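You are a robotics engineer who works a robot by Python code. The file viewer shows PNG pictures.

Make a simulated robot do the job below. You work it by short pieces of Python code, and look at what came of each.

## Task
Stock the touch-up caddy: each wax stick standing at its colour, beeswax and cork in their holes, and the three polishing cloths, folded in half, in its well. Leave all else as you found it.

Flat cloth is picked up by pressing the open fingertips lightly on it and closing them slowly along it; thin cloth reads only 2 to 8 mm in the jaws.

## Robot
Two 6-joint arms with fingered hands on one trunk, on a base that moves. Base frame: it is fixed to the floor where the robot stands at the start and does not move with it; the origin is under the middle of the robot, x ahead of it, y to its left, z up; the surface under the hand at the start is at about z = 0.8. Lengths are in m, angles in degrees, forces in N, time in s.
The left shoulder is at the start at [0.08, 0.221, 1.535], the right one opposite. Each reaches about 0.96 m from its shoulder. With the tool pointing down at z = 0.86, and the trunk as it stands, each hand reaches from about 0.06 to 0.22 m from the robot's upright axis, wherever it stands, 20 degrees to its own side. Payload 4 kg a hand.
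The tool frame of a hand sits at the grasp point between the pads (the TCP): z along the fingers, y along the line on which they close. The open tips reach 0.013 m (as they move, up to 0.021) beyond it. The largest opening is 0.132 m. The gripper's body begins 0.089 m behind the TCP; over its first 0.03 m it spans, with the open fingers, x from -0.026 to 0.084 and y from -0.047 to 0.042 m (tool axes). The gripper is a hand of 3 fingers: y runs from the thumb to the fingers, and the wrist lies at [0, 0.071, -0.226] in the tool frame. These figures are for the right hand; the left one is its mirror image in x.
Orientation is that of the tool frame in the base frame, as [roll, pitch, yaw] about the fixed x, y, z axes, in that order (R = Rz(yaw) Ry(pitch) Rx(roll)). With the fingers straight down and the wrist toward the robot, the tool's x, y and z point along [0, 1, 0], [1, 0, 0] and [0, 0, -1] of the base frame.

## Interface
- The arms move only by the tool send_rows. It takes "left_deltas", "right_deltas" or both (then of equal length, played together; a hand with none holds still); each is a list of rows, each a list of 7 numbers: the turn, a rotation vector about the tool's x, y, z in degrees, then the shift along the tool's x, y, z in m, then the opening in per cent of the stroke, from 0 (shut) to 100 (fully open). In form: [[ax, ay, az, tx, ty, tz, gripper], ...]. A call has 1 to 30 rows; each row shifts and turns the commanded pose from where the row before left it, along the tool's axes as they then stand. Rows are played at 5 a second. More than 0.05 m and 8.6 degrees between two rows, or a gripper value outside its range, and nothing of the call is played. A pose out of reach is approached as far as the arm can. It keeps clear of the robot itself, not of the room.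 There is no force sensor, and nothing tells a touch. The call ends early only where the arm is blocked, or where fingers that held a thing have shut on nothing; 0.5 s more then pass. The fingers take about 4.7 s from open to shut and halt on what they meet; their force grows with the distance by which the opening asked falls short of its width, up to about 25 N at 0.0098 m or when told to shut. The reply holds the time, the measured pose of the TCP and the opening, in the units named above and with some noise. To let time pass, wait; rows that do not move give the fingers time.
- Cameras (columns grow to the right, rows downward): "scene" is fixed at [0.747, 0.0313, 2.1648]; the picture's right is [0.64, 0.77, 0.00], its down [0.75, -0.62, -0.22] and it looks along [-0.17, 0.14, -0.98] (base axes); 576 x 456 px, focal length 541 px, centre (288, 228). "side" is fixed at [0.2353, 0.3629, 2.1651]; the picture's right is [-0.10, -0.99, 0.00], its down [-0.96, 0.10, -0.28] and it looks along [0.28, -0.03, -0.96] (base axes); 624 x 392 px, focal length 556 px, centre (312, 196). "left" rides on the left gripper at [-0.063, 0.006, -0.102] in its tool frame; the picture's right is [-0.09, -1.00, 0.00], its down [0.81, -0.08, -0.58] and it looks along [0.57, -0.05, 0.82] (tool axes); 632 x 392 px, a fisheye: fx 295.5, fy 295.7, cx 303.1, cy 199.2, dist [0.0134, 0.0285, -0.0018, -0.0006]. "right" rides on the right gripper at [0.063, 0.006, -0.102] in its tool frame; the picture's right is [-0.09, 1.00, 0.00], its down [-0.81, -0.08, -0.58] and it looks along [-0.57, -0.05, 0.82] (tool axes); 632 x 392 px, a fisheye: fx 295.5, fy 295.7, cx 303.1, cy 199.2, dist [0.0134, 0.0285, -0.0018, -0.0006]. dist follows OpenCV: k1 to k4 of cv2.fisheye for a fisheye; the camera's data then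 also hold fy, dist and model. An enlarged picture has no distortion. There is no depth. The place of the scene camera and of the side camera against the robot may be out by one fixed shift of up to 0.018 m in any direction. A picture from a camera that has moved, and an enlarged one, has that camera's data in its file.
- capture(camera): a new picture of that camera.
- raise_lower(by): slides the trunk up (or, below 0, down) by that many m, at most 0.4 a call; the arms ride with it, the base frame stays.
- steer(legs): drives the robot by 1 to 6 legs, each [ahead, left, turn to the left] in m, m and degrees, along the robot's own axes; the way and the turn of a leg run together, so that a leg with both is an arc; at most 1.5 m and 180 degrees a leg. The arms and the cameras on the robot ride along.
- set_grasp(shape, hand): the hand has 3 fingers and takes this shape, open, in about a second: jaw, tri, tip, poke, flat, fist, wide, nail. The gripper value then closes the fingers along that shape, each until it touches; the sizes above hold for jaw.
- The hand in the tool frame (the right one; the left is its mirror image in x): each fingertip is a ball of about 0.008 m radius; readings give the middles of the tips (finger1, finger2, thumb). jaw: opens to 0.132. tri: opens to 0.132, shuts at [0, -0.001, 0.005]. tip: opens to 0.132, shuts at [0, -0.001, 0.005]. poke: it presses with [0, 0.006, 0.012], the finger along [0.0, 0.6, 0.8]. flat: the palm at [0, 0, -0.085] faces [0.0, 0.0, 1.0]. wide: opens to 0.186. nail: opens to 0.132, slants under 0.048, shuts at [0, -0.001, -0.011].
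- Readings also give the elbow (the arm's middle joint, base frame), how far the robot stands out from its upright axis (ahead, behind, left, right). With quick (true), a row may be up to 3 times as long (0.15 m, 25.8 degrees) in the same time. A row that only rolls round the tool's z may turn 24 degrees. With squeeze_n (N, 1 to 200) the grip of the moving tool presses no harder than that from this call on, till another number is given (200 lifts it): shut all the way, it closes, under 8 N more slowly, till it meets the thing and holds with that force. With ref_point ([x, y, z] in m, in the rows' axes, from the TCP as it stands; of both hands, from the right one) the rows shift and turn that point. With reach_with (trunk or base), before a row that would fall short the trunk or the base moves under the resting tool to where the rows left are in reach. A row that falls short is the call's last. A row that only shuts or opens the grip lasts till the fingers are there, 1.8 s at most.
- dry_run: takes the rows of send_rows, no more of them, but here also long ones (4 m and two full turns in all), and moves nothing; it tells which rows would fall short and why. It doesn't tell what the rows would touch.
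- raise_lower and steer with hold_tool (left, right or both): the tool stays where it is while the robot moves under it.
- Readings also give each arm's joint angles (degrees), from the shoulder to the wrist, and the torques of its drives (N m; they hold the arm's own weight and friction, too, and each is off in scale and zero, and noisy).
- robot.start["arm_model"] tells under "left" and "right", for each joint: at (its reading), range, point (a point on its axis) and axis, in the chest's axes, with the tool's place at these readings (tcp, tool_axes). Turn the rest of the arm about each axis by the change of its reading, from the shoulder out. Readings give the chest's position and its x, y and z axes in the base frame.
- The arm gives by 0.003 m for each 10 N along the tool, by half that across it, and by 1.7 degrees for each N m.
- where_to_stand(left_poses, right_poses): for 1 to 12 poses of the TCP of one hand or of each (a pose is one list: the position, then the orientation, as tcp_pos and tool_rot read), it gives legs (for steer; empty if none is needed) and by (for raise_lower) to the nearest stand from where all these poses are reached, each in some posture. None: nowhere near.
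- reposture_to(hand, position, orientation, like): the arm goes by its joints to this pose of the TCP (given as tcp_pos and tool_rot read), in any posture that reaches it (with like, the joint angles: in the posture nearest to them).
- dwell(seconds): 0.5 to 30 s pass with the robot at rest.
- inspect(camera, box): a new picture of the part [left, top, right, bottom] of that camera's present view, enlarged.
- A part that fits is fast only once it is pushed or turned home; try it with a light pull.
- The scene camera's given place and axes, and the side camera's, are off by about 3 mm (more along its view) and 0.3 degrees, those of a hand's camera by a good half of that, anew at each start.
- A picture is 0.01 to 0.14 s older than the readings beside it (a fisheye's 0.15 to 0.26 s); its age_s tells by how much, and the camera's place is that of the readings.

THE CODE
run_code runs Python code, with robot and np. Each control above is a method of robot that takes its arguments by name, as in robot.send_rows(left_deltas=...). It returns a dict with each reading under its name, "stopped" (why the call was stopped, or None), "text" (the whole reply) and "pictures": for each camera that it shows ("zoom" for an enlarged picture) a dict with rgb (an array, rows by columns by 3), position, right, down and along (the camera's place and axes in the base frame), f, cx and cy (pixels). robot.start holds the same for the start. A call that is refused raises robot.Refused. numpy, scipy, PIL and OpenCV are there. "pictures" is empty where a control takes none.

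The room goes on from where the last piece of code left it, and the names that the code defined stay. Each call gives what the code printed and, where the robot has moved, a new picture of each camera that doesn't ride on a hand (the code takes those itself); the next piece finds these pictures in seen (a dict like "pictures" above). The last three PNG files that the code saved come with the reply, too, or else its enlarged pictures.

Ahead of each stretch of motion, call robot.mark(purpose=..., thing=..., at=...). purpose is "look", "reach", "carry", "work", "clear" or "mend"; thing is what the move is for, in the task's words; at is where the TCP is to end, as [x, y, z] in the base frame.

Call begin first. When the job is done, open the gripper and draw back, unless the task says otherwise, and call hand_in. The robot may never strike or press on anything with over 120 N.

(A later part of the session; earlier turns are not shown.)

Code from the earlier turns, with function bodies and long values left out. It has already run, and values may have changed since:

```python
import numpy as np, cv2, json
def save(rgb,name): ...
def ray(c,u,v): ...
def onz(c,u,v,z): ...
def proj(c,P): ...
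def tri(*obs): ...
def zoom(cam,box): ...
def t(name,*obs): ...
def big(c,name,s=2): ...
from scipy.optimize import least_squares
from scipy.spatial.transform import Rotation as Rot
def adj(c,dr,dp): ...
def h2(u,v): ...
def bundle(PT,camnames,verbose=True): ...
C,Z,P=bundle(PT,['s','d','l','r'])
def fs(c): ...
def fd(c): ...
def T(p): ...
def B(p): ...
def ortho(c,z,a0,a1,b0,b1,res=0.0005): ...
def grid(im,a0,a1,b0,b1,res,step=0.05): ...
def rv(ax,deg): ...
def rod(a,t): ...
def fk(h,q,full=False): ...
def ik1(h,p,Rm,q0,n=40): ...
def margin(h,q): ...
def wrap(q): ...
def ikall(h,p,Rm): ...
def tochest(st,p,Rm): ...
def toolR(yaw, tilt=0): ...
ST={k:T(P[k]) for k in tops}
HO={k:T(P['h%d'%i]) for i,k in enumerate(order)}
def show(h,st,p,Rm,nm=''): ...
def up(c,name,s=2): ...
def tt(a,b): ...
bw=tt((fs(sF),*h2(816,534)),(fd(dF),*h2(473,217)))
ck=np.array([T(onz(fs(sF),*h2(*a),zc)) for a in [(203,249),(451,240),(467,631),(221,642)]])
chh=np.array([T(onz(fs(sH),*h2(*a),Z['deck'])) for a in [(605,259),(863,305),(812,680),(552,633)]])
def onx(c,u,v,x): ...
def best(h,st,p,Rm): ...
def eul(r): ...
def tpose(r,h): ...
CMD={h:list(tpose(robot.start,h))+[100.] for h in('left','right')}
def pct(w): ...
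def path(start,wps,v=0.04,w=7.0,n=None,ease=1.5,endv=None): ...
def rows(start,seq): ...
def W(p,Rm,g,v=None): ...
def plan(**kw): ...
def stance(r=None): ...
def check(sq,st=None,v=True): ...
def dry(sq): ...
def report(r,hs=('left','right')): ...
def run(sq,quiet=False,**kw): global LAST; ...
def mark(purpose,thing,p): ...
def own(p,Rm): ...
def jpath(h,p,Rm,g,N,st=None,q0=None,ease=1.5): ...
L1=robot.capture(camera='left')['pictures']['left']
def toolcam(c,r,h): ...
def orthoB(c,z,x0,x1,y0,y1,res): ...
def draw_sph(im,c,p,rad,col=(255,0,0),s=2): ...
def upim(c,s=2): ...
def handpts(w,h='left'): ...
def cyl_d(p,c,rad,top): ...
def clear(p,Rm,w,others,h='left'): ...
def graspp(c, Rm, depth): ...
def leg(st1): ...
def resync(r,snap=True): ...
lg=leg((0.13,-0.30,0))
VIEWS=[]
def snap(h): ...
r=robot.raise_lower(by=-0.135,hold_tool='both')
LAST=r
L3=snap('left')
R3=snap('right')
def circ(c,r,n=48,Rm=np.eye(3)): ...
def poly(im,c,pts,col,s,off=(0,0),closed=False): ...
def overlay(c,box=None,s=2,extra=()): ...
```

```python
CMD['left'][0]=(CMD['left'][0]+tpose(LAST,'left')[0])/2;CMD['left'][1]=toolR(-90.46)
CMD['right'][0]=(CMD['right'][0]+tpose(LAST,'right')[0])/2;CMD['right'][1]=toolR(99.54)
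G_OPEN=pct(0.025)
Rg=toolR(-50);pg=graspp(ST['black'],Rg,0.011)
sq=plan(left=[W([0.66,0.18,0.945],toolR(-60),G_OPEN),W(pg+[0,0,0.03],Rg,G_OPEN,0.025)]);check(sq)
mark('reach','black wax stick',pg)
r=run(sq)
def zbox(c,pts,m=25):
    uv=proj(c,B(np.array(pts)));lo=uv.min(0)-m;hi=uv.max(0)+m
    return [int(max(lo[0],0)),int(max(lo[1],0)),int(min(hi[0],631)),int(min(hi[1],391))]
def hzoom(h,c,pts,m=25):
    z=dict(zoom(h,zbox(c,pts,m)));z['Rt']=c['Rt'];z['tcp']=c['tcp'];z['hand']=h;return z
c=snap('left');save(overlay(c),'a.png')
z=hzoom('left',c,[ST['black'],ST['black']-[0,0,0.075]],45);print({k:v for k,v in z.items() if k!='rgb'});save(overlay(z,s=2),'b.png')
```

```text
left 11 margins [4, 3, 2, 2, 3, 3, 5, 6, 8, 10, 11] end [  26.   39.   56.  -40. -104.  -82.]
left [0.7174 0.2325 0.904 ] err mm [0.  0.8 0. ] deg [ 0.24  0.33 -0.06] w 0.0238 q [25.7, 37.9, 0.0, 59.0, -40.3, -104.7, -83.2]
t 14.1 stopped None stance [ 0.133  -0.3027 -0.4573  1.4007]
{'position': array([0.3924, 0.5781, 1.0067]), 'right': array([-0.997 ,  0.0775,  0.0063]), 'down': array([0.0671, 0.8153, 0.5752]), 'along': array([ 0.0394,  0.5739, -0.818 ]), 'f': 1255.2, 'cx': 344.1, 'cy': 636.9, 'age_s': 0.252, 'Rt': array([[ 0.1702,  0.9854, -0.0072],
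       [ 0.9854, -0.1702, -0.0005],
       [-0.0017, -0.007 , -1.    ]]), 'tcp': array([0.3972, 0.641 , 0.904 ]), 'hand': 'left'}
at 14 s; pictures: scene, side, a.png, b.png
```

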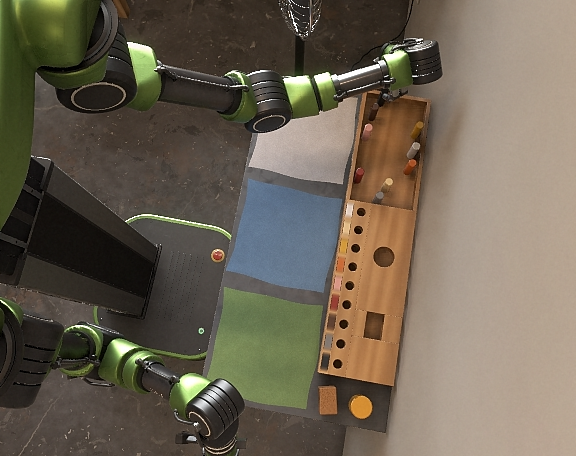

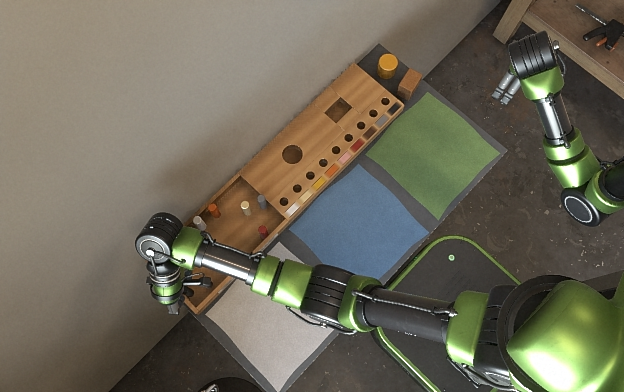

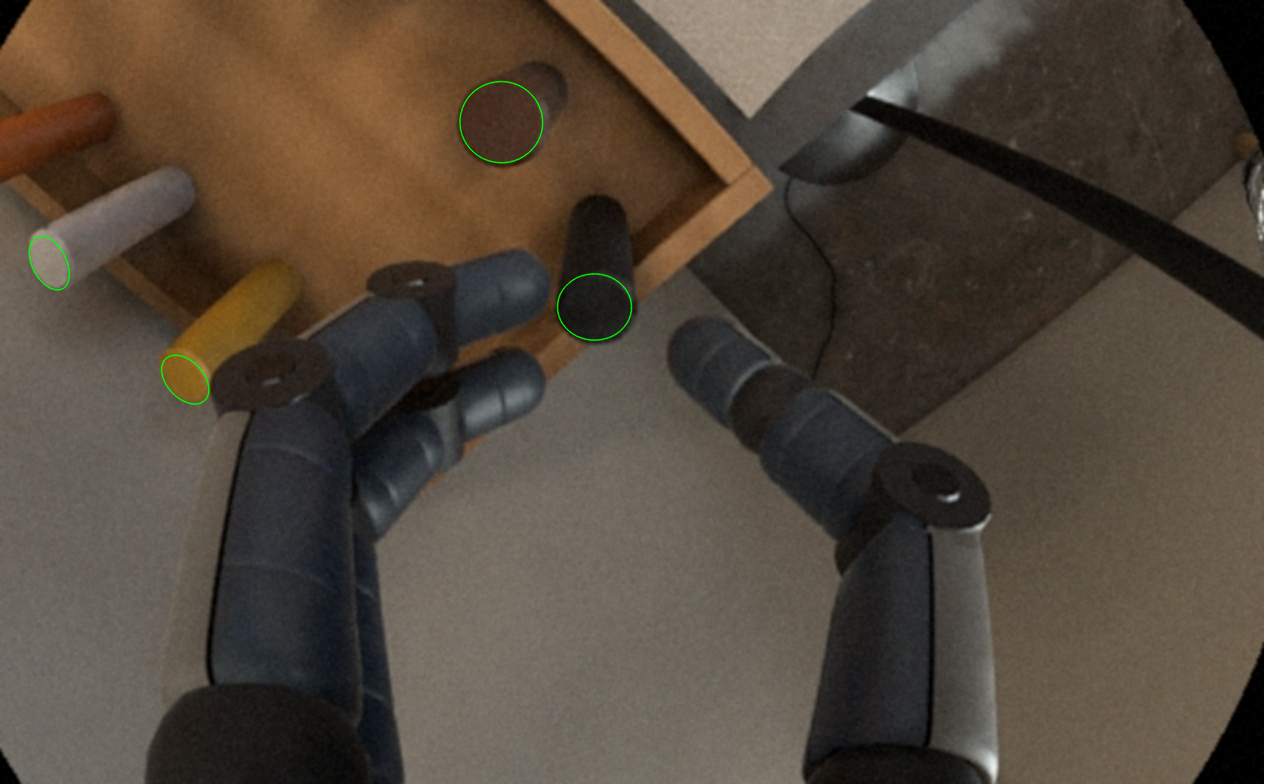

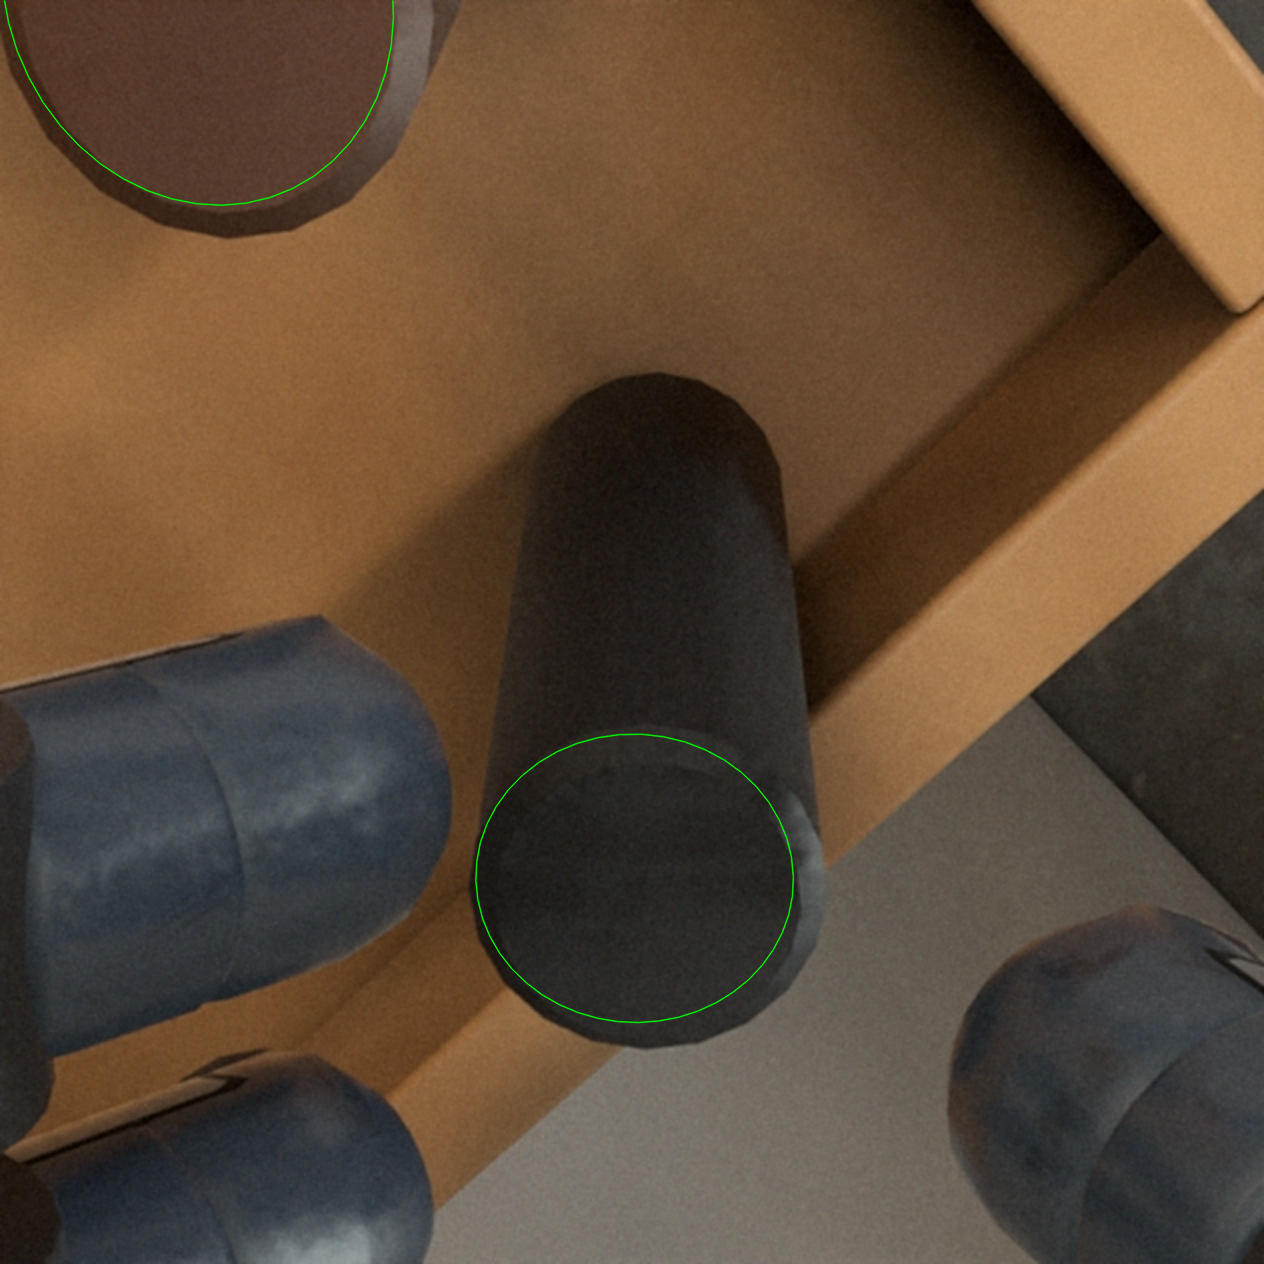

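```python
from scipy.ndimage import map_coordinates,gaussian_filter
from scipy.spatial import ConvexHull
def hull(uv):
    h=ConvexHull(uv);return uv[h.vertices]
def resamp(pg,step):
    q=np.vstack([pg,pg[:1]]);d=np.r_[0,np.cumsum(np.linalg.norm(np.diff(q,axis=0),axis=1))];s=np.arange(0,d[-1],step)
    f=lambda s:np.c_[np.interp(s%d[-1],d,q[:,0]),np.interp(s%d[-1],d,q[:,1])]
    t_=f(s+1.5)-f(s-1.5);t_/=np.linalg.norm(t_,axis=1)[:,None];return f(s),np.c_[t_[:,1],-t_[:,0]]
def sdist(pg,pts):
    e=np.roll(pg,-1,0)-pg;n=np.c_[e[:,1],-e[:,0]]/np.maximum(np.linalg.norm(e,axis=1),1e-9)[:,None]
    return (pts@n.T-(pg*n).sum(1)).max(1)
def edges(c,pg,rng,mask=None,step=4,thr=2.0):
    if '_g' not in c: c['_g']=gaussian_filter(np.sqrt(np.asarray(c['rgb'],float))*16,(1.0,1.0,0))
    g=c['_g'];p,n=resamp(pg,step);Hh,Ww=g.shape[:2]
    ok=(p[:,0]>4)&(p[:,0]<Ww-5)&(p[:,1]>4)&(p[:,1]<Hh-5)
    if mask is not None: ok&=~mask(p)
    p,n=p[ok],n[ok]
    if not len(p): return np.zeros((0,2))
    s=np.arange(-rng-1,rng+1.01,0.25);t_=np.c_[-n[:,1],n[:,0]];pr=0
    for o in(-1.5,0,1.5):
        q=p[:,None]+s[None,:,None]*n[:,None]+o*t_[:,None]
        pr=pr+np.stack([map_coordinates(g[...,k],[q[...,1],q[...,0]],order=1,mode='nearest') for k in range(3)],-1)/3
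    gr=np.linalg.norm(pr[:,8:]-pr[:,:-8],axis=2)/2;ss=s[4:-4];i=(gr*np.exp(-0.5*(ss/rng)**2)).argmax(1)
    good=(gr[np.arange(len(p)),i]>thr)&(i>0)&(i<len(ss)-1)
    return (p+ss[i][:,None]*n)[good]
def fit(cams,model,x0,sig,rngs=(18,9,4,3),masks=None,ret=False):
    """model(x,cam)->3D points (table axes) whose hull is the outline"""
    x=np.array(x0,float);x0=x.copy();sig=np.array(sig,float);masks=masks or [None]*len(cams)
    for rg in rngs:
        E=[edges(c,hull(proj(c,B(model(x,c)))),rg,m) for c,m in zip(cams,masks)]
        def f(y):
            return np.concatenate([sdist(hull(proj(c,B(model(x0+y*sig,c)))),e_)/1.0 for c,e_ in zip(cams,E) if len(e_)]+[y*0.7])
        s=least_squares(f,(x-x0)/sig,loss='cauchy',f_scale=max(rg/5,0.7),diff_step=None,x_scale=1.0,jac=lambda y:np.array([(f(y+d)-f(y-d))/0.02 for d in np.eye(len(y))*0.01]).T);x=x0+s.x*sig
    res=s.fun[:-len(x)];return x,dict(n=len(res),inl=int((np.abs(res)<1.2).sum()),E=E)
def axR(ta,tb): # axis leaning toward +a by ta, toward +b by tb (top), degrees
    return rv([0,1,0],ta)@rv([1,0,0],-tb)
def cylm(top,Rm,r,Lh,ch=0.0015):
    ax=Rm[:,2];return np.vstack([circ(top,r-ch,72,Rm),circ(top-ax*ch,r,72,Rm),circ(top-ax*(Lh-ch),r,72,Rm),circ(top-ax*Lh,r-ch,72,Rm)])
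def sphm(p,rad,c):
    d=p-T(c['position']);n=np.linalg.norm(d);d/=n;u=np.cross(d,[0.3,0.5,0.1]);u/=np.linalg.norm(u);v=np.cross(d,u)
    t_=np.linspace(0,2*np.pi,60);return p+rad/np.sqrt(1-(rad/n)**2)*(np.outer(np.cos(t_),u)+np.outer(np.sin(t_),v))
def showfit(c,hulls,Es=(),s=1):
    im=upim(c,s) if s>1 else np.asarray(c['rgb']).astype(np.uint8).copy()
    for pts in hulls: cv2.polylines(im,[np.round(((hull(proj(c,B(pts)))+0.5)*s-0.5)*8).astype(np.int32)],True,(0,255,0),1,cv2.LINE_AA,3)
    for E in Es:
        for q in E: cv2.circle(im,tuple(np.round((q+0.5)*s-0.5).astype(int)),1,(255,0,255),-1)
    return im
def t2w(c,p): return T(np.asarray(p)@c['Rt'].T+c['tcp'])
def w2t(c,p): return (B(p)-c['tcp'])@c['Rt']
cH=c;zb=z
x,inf=fit([zb],lambda x,c:cylm(np.array([x[0],x[1],0.8804]),np.eye(3),x[2],x[3]),[*ST['black'][:2],0.0098,0.075],[.003,.003,.001,.005]);print(x,inf['n'],inf['inl'])
save(showfit(zb,[cylm(np.array([x[0],x[1],0.8804]),np.eye(3),x[2],x[3])],inf['E']),'a.png')
print(LAST['left_fingertips'])
zf=dict(zoom('left',[235,110,385,225]));zf.update(Rt=c['Rt'],tcp=c['tcp'])
tips=np.array([[-.012,.0199,.005],[.012,.0199,.005],[0,-.0209,.004]])
save(showfit(zf,[sphm(t2w(zf,p),0.008,zf) for p in tips],s=2),'b.png')
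print(w2t(zf,T(zf['position'])))
```

```text
[0.7189 0.2319 0.01   0.0708] 215 214
[[-0.0117, 0.0204, 0.005], [0.0115, 0.0207, 0.005], [-0.0001, -0.0229, 0.004]]
[-0.063   0.0053 -0.1026]
at 14 s; pictures: a.png, b.png
```

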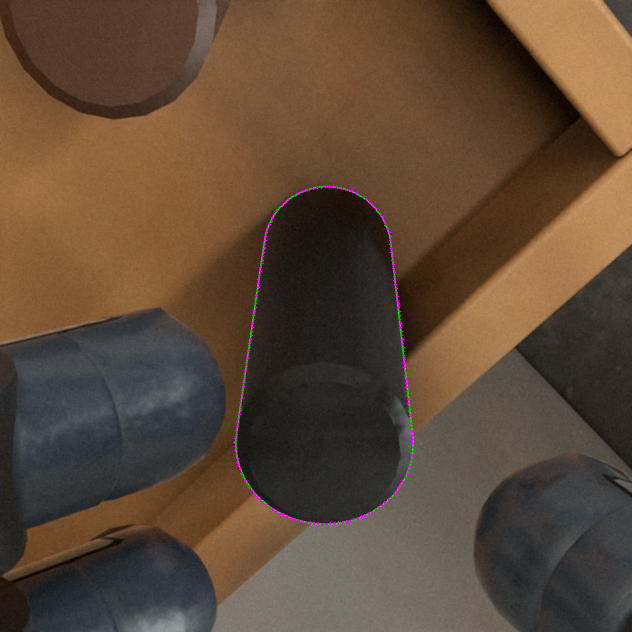

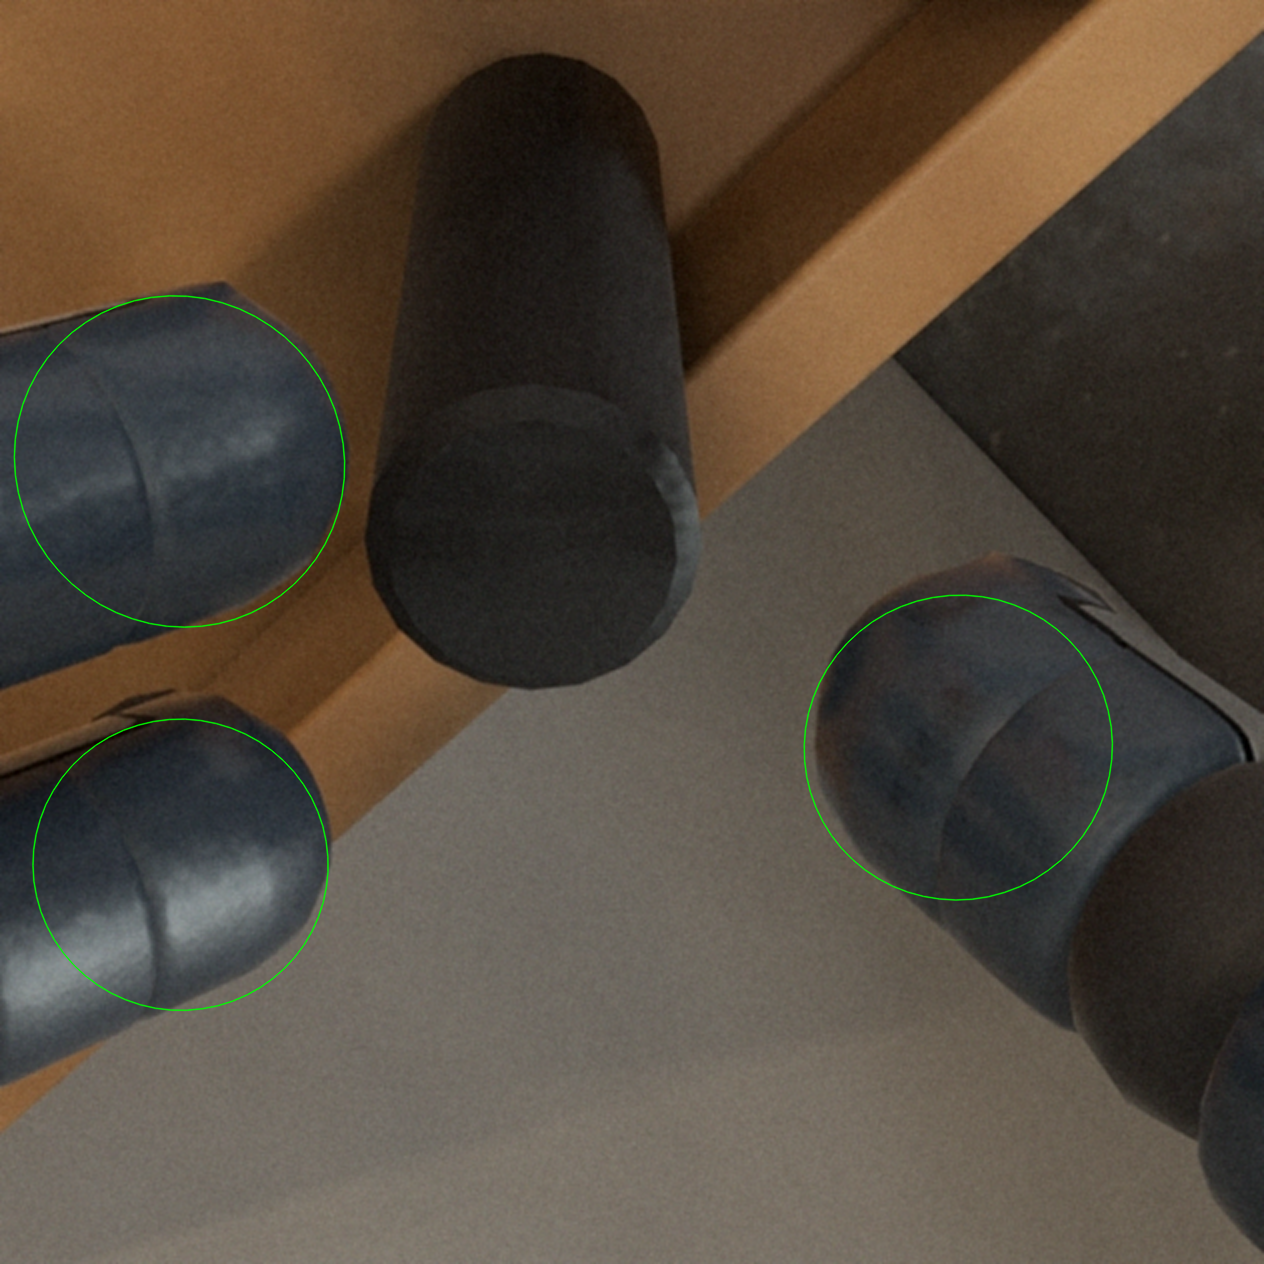

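```python
ST['black'][:2]=x[:2]
def goto_corr(h): # measured minus commanded, to take out of the next aim
    return tpose(LAST,h)[0]-CMD[h][0]
CAMOFF=np.array([0.0006,0,0])
pg=graspp(ST['black'],Rg,0.012)+Rg@CAMOFF-goto_corr('left')*0.6;print(pg-CMD['left'][0])
sq=plan(left=[W(pg,Rg,G_OPEN,0.012)]);sq['left']+=[(pg,Rg,0.)]*2
mark('reach','black wax stick',pg)
r=run(sq,squeeze_n=9);print(r['left_fingertips'])
c=snap('left');z=hzoom('left',c,[ST['black'],ST['black']-[0,0,0.075]],45);save(overlay(z,s=1),'b.png')
```

```text
[ 0.0008  0.0014 -0.031 ]
left [0.7176 0.234  0.8726] err mm [-0.6  0.9 -0.4] deg [ 0.24  0.33 -0.06] w 0.0116 q [25.8, 38.4, 0.0, 52.9, -39.5, -100.3, -79.6]
t 16.8 stopped None stance [ 0.133  -0.3027 -0.4573  1.4006]
[[-0.0119, 0.0128, 0.0051], [0.0118, 0.0133, 0.0044], [0.0004, -0.0152, 0.0039]]
at 17 s; pictures: scene, side, b.png
```

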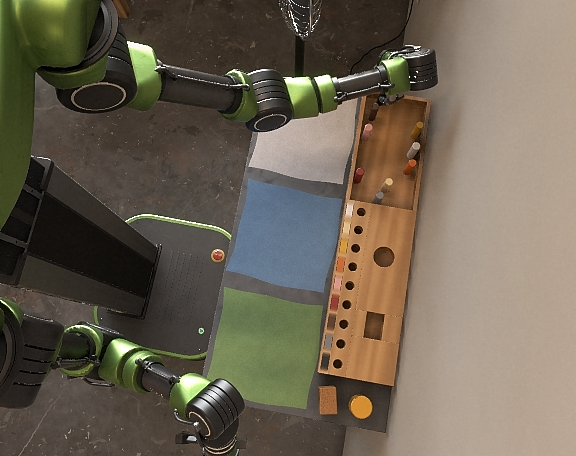

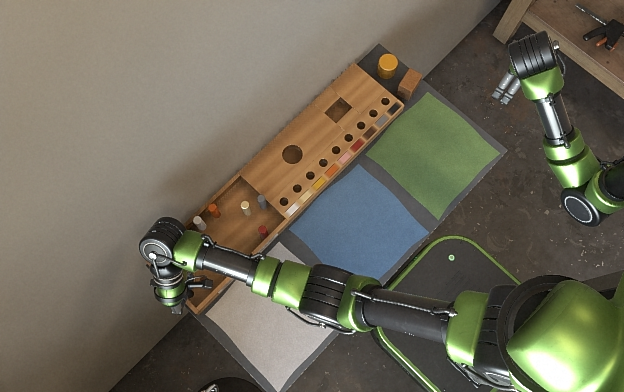

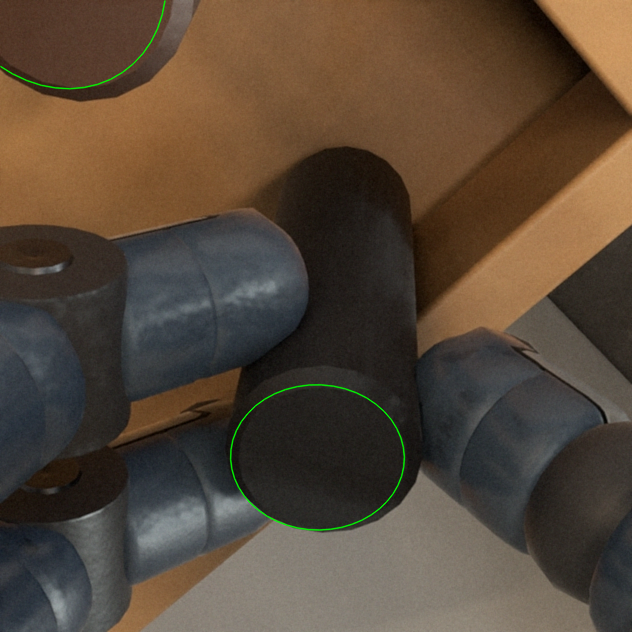

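```python
RS,LS=0.00992,0.070
def handmask(c,w,grow=0.0012):
    hp=handpts(w,c['hand'])[:-5];pw=B(t2w(c,hp[:,:3]));uv=proj(c,pw);d=np.linalg.norm(pw-c['position'],axis=1)
    rad=c['f']*(hp[:,3]+grow)/d
    return lambda p:(np.linalg.norm(p[:,None]-uv[None],axis=2)<rad[None]).any(1)
def inhand(h,c,z,top0,ta=0,tb=0,rngs=(25,12,6,3,3),r=None,Lh=None,ch=0.0015,sig=(.003,.003,.003,6,6)):
    r=r or RS;Lh=Lh or LS
    m=lambda x,c:cylm(x[:3],axR(x[3],x[4]),r,Lh,ch)
    x,inf=fit([z],m,[*top0,ta,tb],sig,rngs,[handmask(z,LAST[h+'_gripper_width'])])
    ax=axR(x[3],x[4])[:,2];bot=x[:3]-ax*Lh
    print('in hand: top',x[:3],'lean',np.round(x[3:],2),'bottom',bot,'inl',inf['inl'],'/',inf['n'],'| tool top',np.round(w2t(z,x[:3])*1000,1),'bot',np.round(w2t(z,bot)*1000,1))
    return x,bot,ax,m(x,z),inf['E']
x,bot,ax,hl,E=inhand('left',c,z,ST['black'])
HELD=dict(top=w2t(z,x[:3]),bot=w2t(z,bot))
save(showfit(z,[hl],E),'a.png')
def over_hole(hole,Rh,gap):  # TCP for the held thing's bottom 'gap' above the hole
    return np.array([hole[0],hole[1],0.8378+gap])-Rh@HELD['bot']
Rh=toolR(-140);ph=over_hole(HO['black'],Rh,0.007)
p0=CMD['left'][0]
sq=plan(left=[W(p0+[0,0,0.045],Rg,0,0.025),W(p0+[-0.004,-0.02,0.092],toolR(-56),0),W([0.705,0.0,0.972],toolR(-95),0,0.045),W([0.708,-0.33,0.935],toolR(-132),0,0.045),W(ph+[0,0.01,0.008],Rh,0,0.035),W(ph,Rh,0,0.012)])
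def minclear(sq,names,h='left'):
    out=[]
    for p,Rm,g in sq[h]:
        q=np.array([p+Rm@(HELD['bot']+(HELD['top']-HELD['bot'])*u) for u in np.linspace(0,1,8)])
        out.append(min([ (np.maximum(np.hypot(q[0,0]-c_[0],q[0,1]-c_[1])-0.02,q[0,2]-0.8805)) for c_ in names]+[0.099]))
    return np.round(np.array(out)*1000).astype(int).tolist()
check(sq);print(minclear(sq,[ST[k] for k in ST if k!='black']));print(np.array([s[0] for s in sq['left']]))
```

```text
in hand: top [0.7177 0.2315 0.882 ] lean [ 1.18 -1.89] bottom [0.7162 0.2338 0.8121] inl 132 / 139 | tool top [-1.6  1.9 -9.4] bot [-1.1 -0.3 60.6]
left 23 margins [15, 12, 8, 5, 5, 6, 6, 7, 7, 7, 8, 8, 9, 10, 12, 13, 15, 17, 19, 22, 24, 25, 25] end [-43.  40.  55. -40. -90. -98.]
[30, 30, 28, 24, 27, 28, 30, 35, 31, 31, 29, 45, 84, 99, 99, 99, 99, 99, 99, 99, 99, 99, 99]
[[ 0.7181  0.2331  0.8793]
 [ 0.7181  0.2331  0.9008]
 [ 0.7175  0.2308  0.9325]
 [ 0.714   0.2123  0.9651]
 [ 0.7118  0.1873  0.9676]
 [ 0.7096  0.1541  0.9695]
 [ 0.7077  0.1153  0.9708]
 [ 0.7062  0.0733  0.9715]
 [ 0.7052  0.0309  0.9719]
 [ 0.705  -0.0096  0.9719]
 [ 0.7051 -0.0513  0.9703]
 [ 0.7053 -0.0952  0.9669]
 [ 0.7057 -0.1402  0.962 ]
 [ 0.7061 -0.1856  0.9562]
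 [ 0.7066 -0.2302  0.9499]
 [ 0.7071 -0.2731  0.9435]
 [ 0.7077 -0.3133  0.9375]
 [ 0.7085 -0.3514  0.932 ]
 [ 0.7099 -0.3911  0.9264]
 [ 0.7112 -0.4265  0.9205]
 [ 0.712  -0.4503  0.9143]
 [ 0.712  -0.4604  0.9078]
 [ 0.712  -0.4623  0.9054]]
at 17 s; pictures: a.png
```

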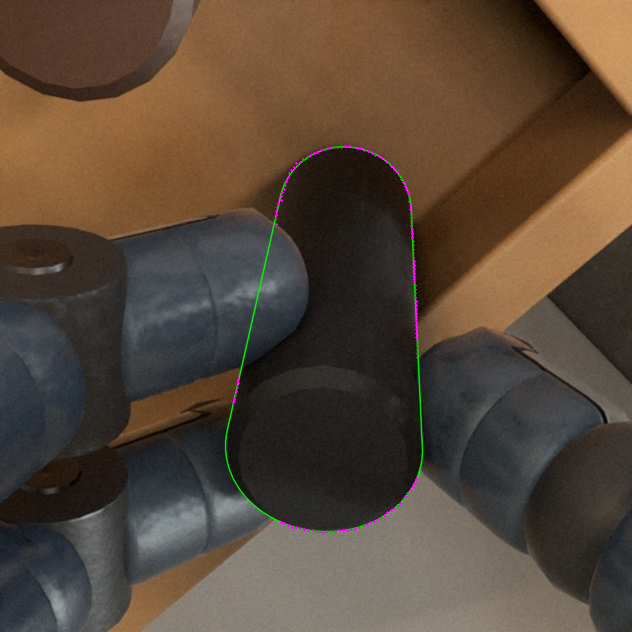

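```python
mark('carry','black wax stick',ph-[0,0,0.035])
r=run(sq)
def look_hole(h,hole,rad=0.0112,rngs=(25,12,6,3,3),r=None,Lh=None,ch=0.0015,m=40):
    c=snap(h);top=t2w(c,HELD['top']);bot=t2w(c,HELD['bot'])
    z=hzoom(h,c,[top,bot,hole],m);ax=(top-bot)/np.linalg.norm(top-bot)
    x,bot,ax,hl,E=inhand(h,c,z,top,np.degrees(np.arcsin(ax[0])),np.degrees(np.arcsin(ax[1])),rngs,r,Lh,ch)
    pg_=hull(proj(z,B(hl)));hm=handmask(z,LAST[h+'_gripper_width'])
    mk=lambda p:(sdist(pg_,p)<6)|hm(p)
    y,inf=fit([z],lambda y,c:circ([y[0],y[1],0.8378],y[2],72),[*hole[:2],rad],[.003,.003,.0004],(16,8,4,3),[mk])
    print('hole',y,'inl',inf['inl'],'/',inf['n'],'map diff mm',np.round((y[:2]-hole[:2])*1000,1),'| bottom-hole mm',np.round((bot-[y[0],y[1],0.8378])*1000,1))
    HELD.update(top=w2t(z,x[:3]),bot=w2t(z,bot))
    save(showfit(z,[hl,circ([y[0],y[1],0.8378],y[2])],E+inf['E'],s=2),'a.png')
    return z,bot,ax,np.array([y[0],y[1],0.8378])
z,bot,ax,hc=look_hole('left',HO['black'])
save(overlay(VIEWS[-1]),'b.png')
```

```text
left [ 0.7114 -0.4618  0.9046] err mm [-0.6  0.5 -0.8] deg [0.22 0.05 0.04] w 0.0119 q [-43.6, 39.6, 0.0, 55.9, -39.9, -90.5, -98.1]
t 22.7 stopped None stance [ 0.133  -0.3027 -0.4573  1.4006]
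in hand: top [ 0.7088 -0.4622  0.9136] lean [-0.76 -0.89] bottom [ 0.7098 -0.4611  0.8437] inl 149 / 150 | tool top [-1.4  2.2 -9. ] bot [-1.3  0.9 60.9]
hole [ 0.7114 -0.4618  0.0113] inl 30 / 48 map diff mm [-0.1 -0.5] | bottom-hole mm [-1.6  0.7  5.9]
at 23 s; pictures: scene, side, a.png, b.png
```

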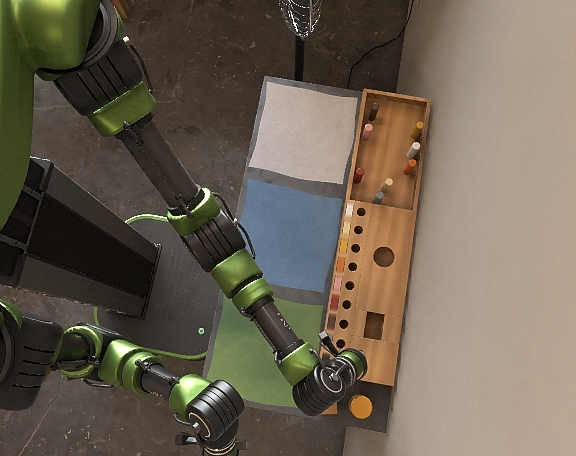

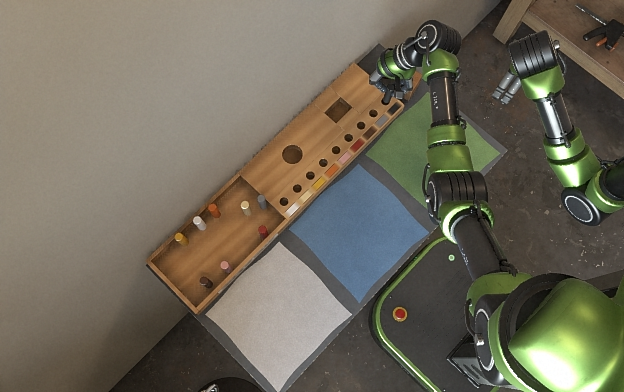

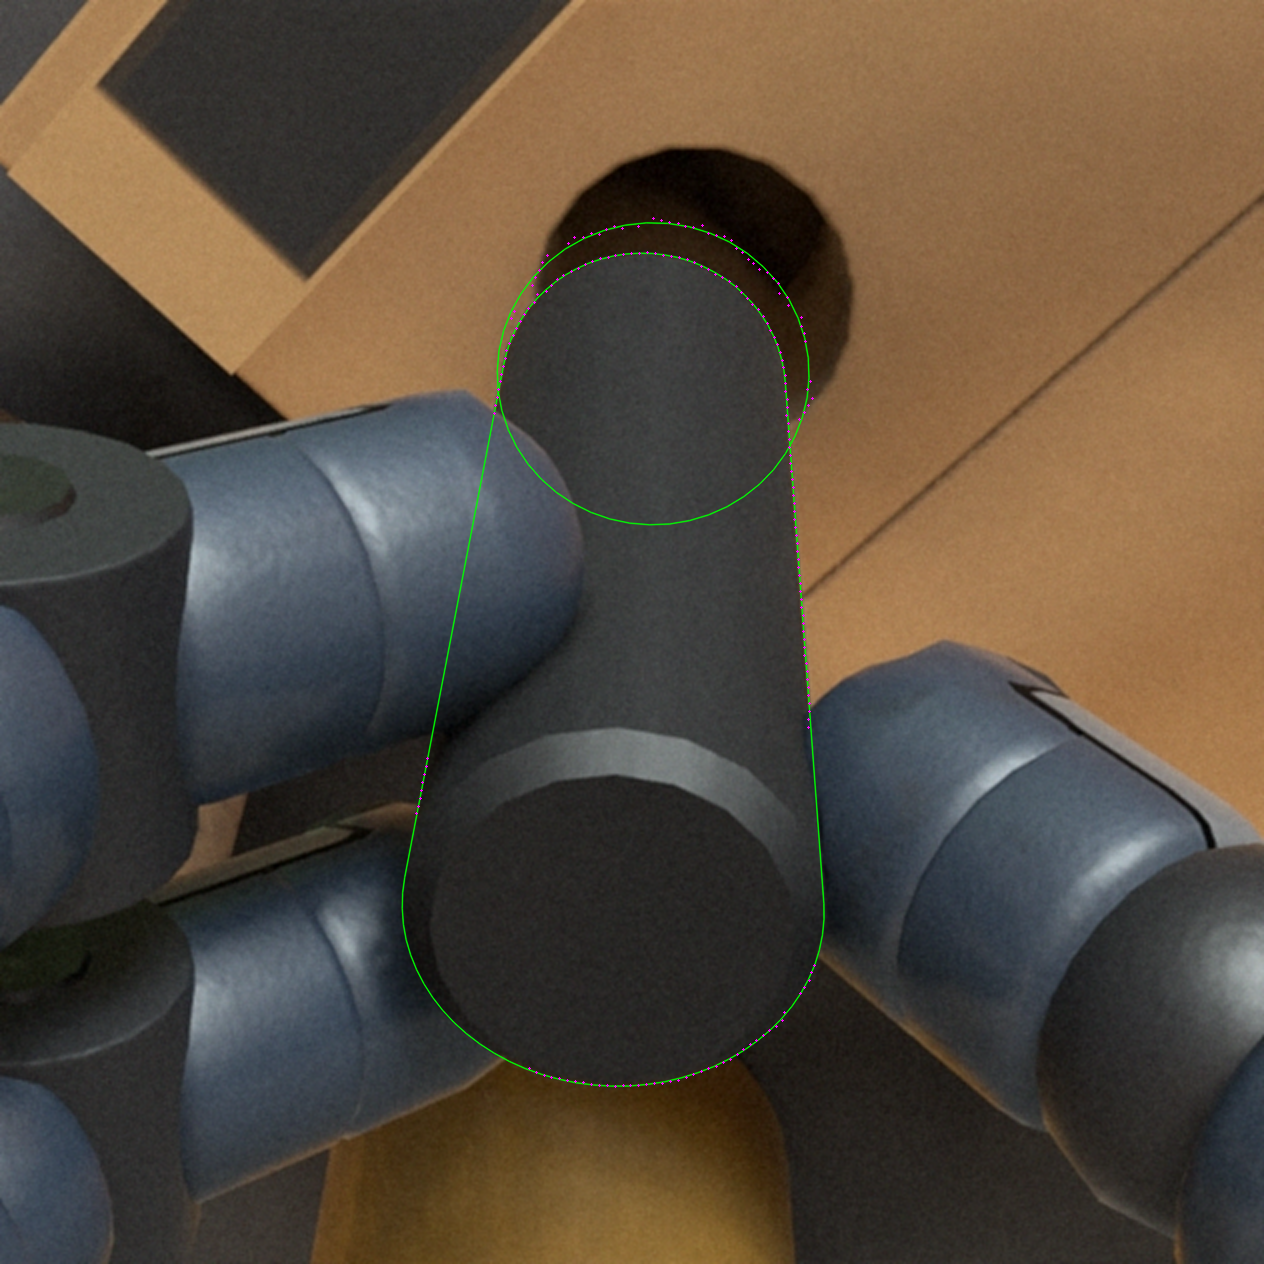

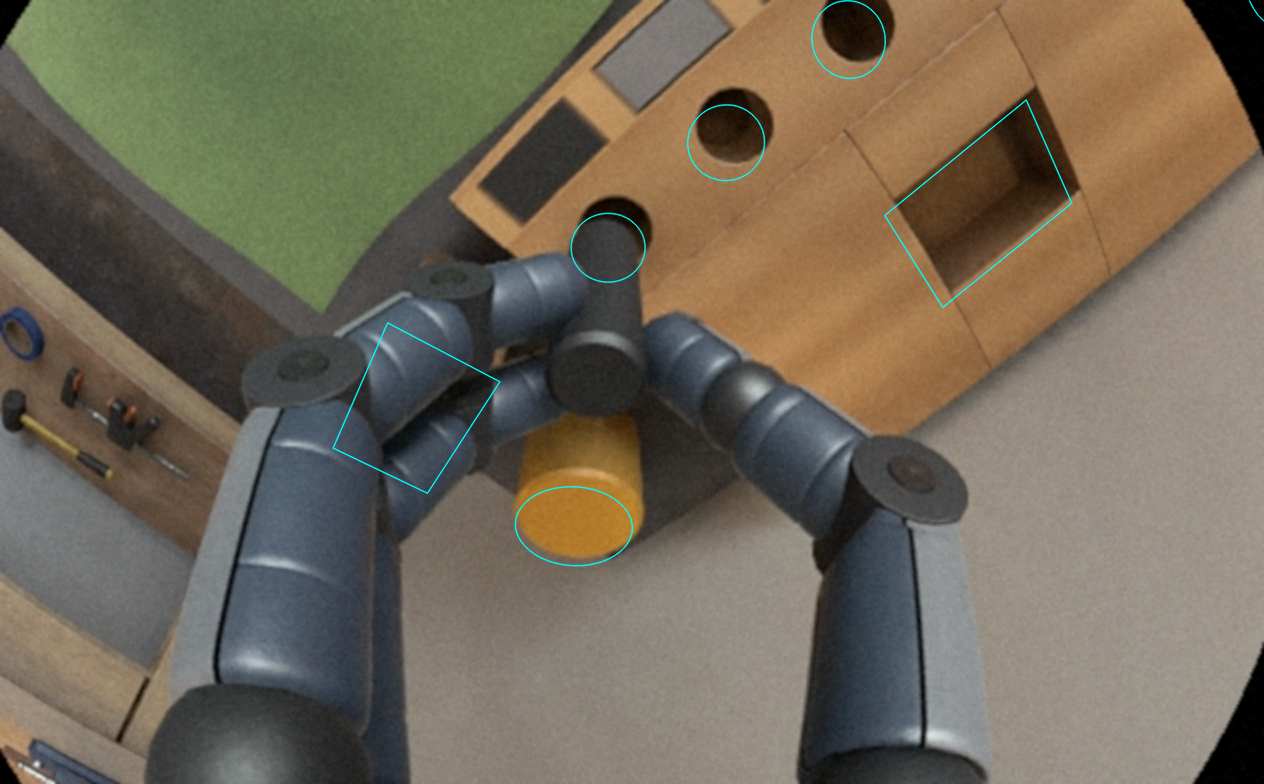

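```python
def coarse_hole(z,hole,rad,mk,zz=0.8378,rng=0.009):
    g=gaussian_filter(np.asarray(z['rgb'],float)[...,0],1.5);best_=(-1e9,None)
    for da in np.arange(-rng,rng+1e-6,0.0007):
        for db in np.arange(-rng,rng+1e-6,0.0007):
            c0=np.array([hole[0]+da,hole[1]+db,zz]);o=proj(z,B(circ(c0,rad+0.0009,40)));i=proj(z,B(circ(c0,rad-0.0009,40)))
            ok=(o[:,0]>1)&(o[:,0]<g.shape[1]-2)&(o[:,1]>1)&(o[:,1]<g.shape[0]-2)
            if mk is not None: ok&=~mk[np.clip(i[:,1].astype(int),0,g.shape[0]-1),np.clip(i[:,0].astype(int),0,g.shape[1]-1)]&~mk[np.clip(o[:,1].astype(int),0,g.shape[0]-1),np.clip(o[:,0].astype(int),0,g.shape[1]-1)]
            if ok.sum()<5: continue
            s=(map_coordinates(g,[o[ok,1],o[ok,0]],order=1)-map_coordinates(g,[i[ok,1],i[ok,0]],order=1,mode='nearest')).sum()
            if s>best_[0]: best_=(s,c0)
    return best_[1]
def maskimg(z,mk):
    Hh,Ww=z['rgb'].shape[:2];yy,xx=np.mgrid[0:Hh:4,0:Ww:4];m=mk(np.c_[xx.ravel(),yy.ravel()].astype(float)).reshape(yy.shape)
    return cv2.resize(m.astype(np.uint8),(Ww,Hh),interpolation=cv2.INTER_NEAREST)>0
def fit_hole(z,hole,rad,mk=None,zz=0.8378,rs=.0004):
    c0=coarse_hole(z,hole,rad,None if mk is None else maskimg(z,mk),zz)
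    y,inf=fit([z],lambda y,c:circ([y[0],y[1],zz],y[2],72),[*c0[:2],rad],[.003,.003,rs],(8,4,3),[mk]);return y,inf
c=VIEWS[-1]
x,bot,ax,hl,E=inhand('left',c,z,t2w(c,HELD['top']))
pg_=hull(proj(z,B(hl)));hm=handmask(z,0.012);mk=lambda p:(sdist(pg_,p)<6)|hm(p)
y,inf=fit_hole(z,HO['black'],0.0112,mk);print(y,inf['inl'],inf['n'],(y[:2]-HO['black'][:2])*1000)
save(showfit(z,[hl,circ([y[0],y[1],0.8378],y[2])],E+inf['E']),'a.png')
z2=hzoom('left',c,[HO['grey'],HO['brown']],30)
for k in('grey','brown'):
    y2,inf=fit_hole(z2,HO[k],0.0112);print(k,y2,inf['inl'],inf['n'],(y2[:2]-HO[k][:2])*1000)
save(showfit(z2,[circ([y2[0],y2[1],0.8378],y2[2])],inf['E']),'b.png')
z3=hzoom('left',c,chh,30);save(overlay(z3,s=2),'c.png')
print('cam',T(z['position']))
```

```text
in hand: top [ 0.7088 -0.4622  0.9136] lean [-0.76 -0.89] bottom [ 0.7098 -0.4611  0.8437] inl 149 / 150 | tool top [-1.4  2.2 -9. ] bot [-1.3  0.9 60.9]
[ 0.7097 -0.4561  0.0113] 76 76 [-1.7981  5.1764]
grey [ 0.7098 -0.4088  0.0112] 139 139 [-1.7129  5.1837]
brown [ 0.7098 -0.3615  0.0112] 156 157 [-1.4775  5.2015]
cam [ 0.6661 -0.4177  1.0073]
at 23 s; pictures: a.png, b.png, c.png
```

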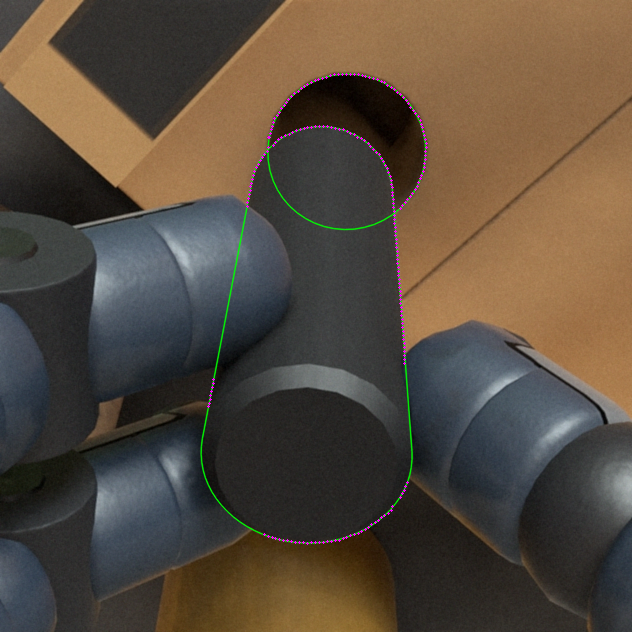

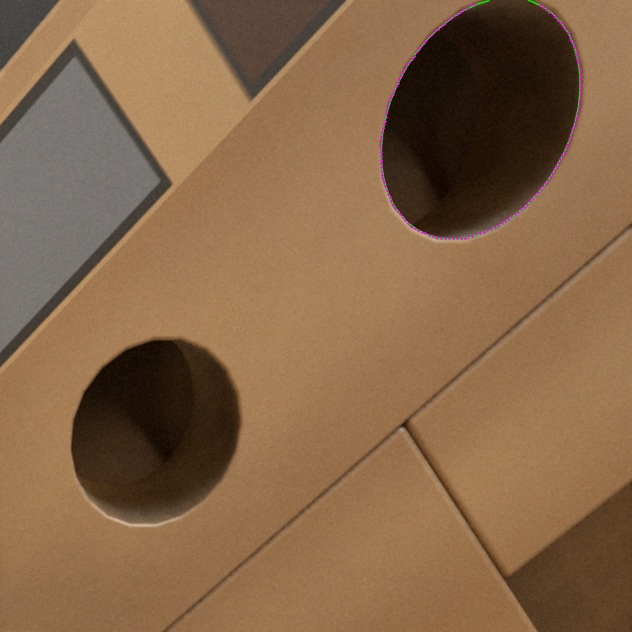

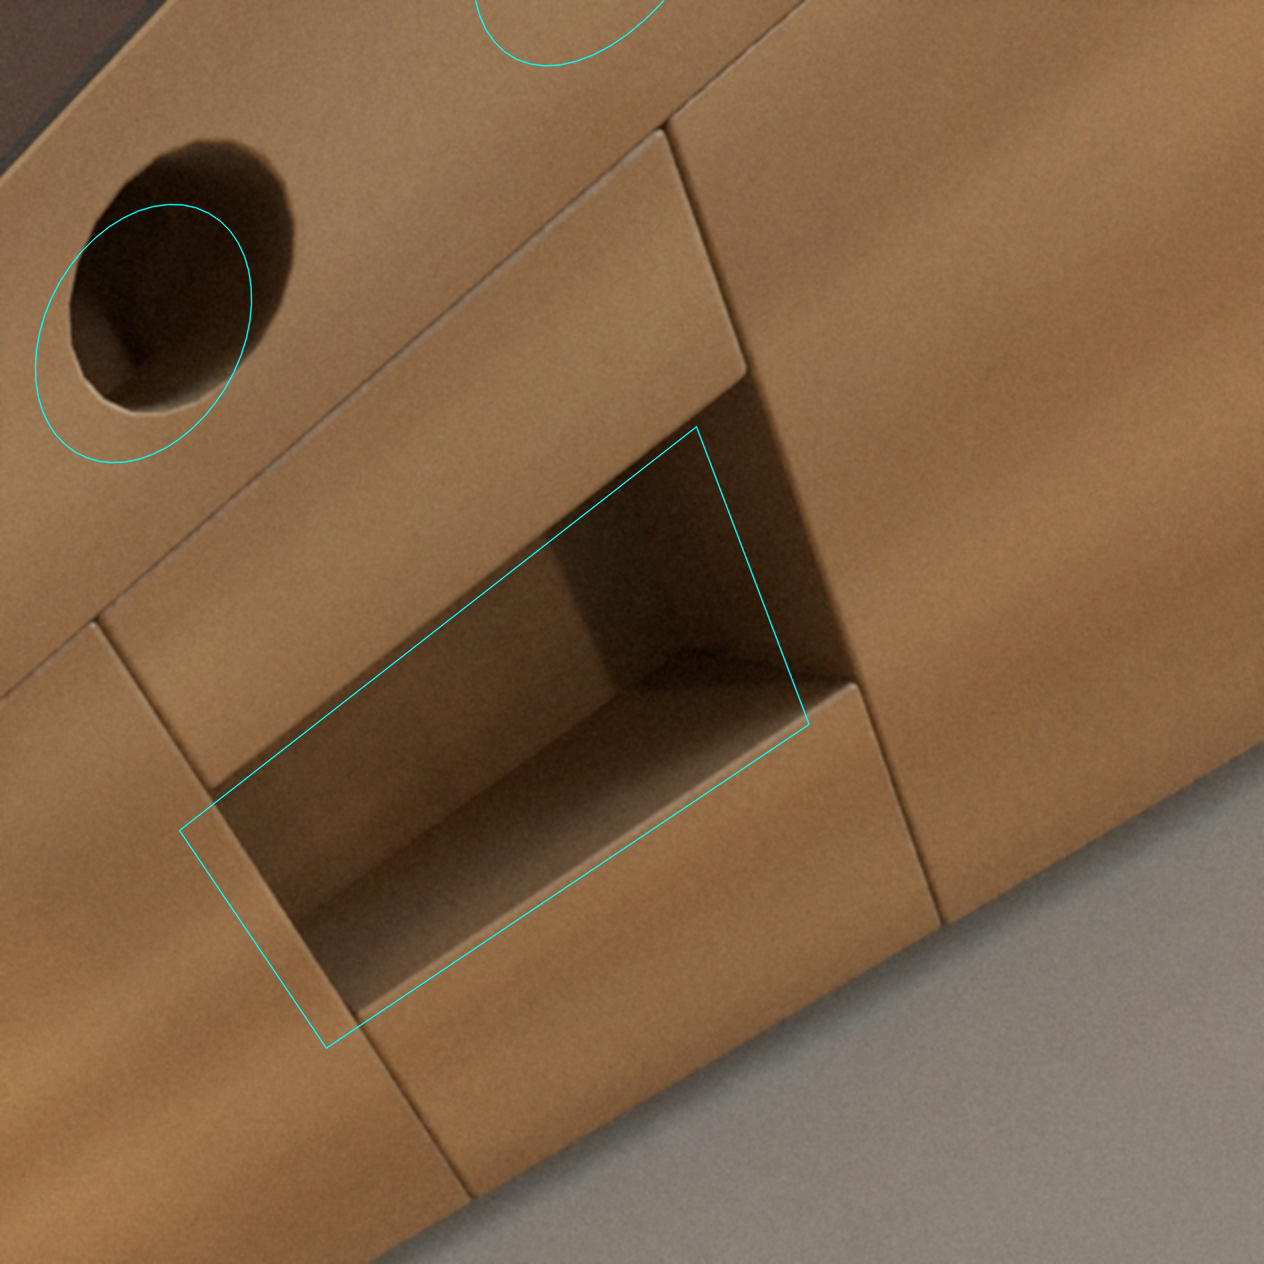

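```python
pt=T(onz(z3,*h2(858,682),0.8378));print(pt,[ (zz,T(onz(z3,*h2(615,690),zz))) for zz in (0.812,0.809,0.806)])
dmap=np.array([-0.0017,0.0052,0])
def insert_plan(h,bot,ax,hc,depth=0.0275,gap=0.002,v=0.009):
    p0,R0,g=CMD[h];dR=Rot.align_vectors([[0,0,1.]],[ax])[0].as_matrix()
    Rn=dR@R0;lever=tpose(LAST,h)[0]-bot
    p1=p0+(hc+[0,0,gap]-bot)+(dR@lever-lever)
    p2=p1-[0,0,gap+depth]
    return p1,p2,Rn
hc=np.array([y[0],y[1],0.8378])
p1,p2,Rn=insert_plan('left',bot,ax,hc)
sq=plan(left=[W(p1,Rn,0,0.004),W(p1-[0,0,0.007],Rn,0,0.005),W(p2,Rn,0,0.009)],ease=1.0);print(np.array([s[0] for s in sq['left']]))
mark('carry','black wax stick',p2)
r=run(sq)
c=snap('left');z=hzoom('left',c,[t2w(c,HELD['top']),t2w(c,HELD['bot'])],40)
save(showfit(z,[cylm(t2w(z,HELD['top']),Rot.align_vectors([t2w(z,HELD['top'])-t2w(z,HELD['bot'])],[[0,0,1]])[0].as_matrix(),RS,LS)]),'a.png')
```

```text
[ 0.8044 -0.3208  0.8378] [(0.812, array([ 0.8023, -0.3311,  0.812 ])), (0.809, array([ 0.8044, -0.3297,  0.809 ])), (0.806, array([ 0.8064, -0.3284,  0.806 ]))]
[[ 0.7123 -0.4599  0.9048]
 [ 0.7127 -0.4566  0.9026]
 [ 0.7128 -0.4563  0.8991]
 [ 0.7128 -0.4563  0.8936]
 [ 0.7128 -0.4563  0.8864]
 [ 0.7128 -0.4563  0.8772]
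 [ 0.7128 -0.4563  0.872 ]]
left [ 0.7123 -0.4561  0.8718] err mm [-0.5  0.2 -0.2] deg [0.18 0.08 0.14] w 0.0119 q [-42.7, 39.3, 0.0, 51.3, -38.7, -86.2, -95.5]
t 24.6 stopped None stance [ 0.133  -0.3027 -0.4573  1.4007]
at 25 s; pictures: scene, side, a.png
```

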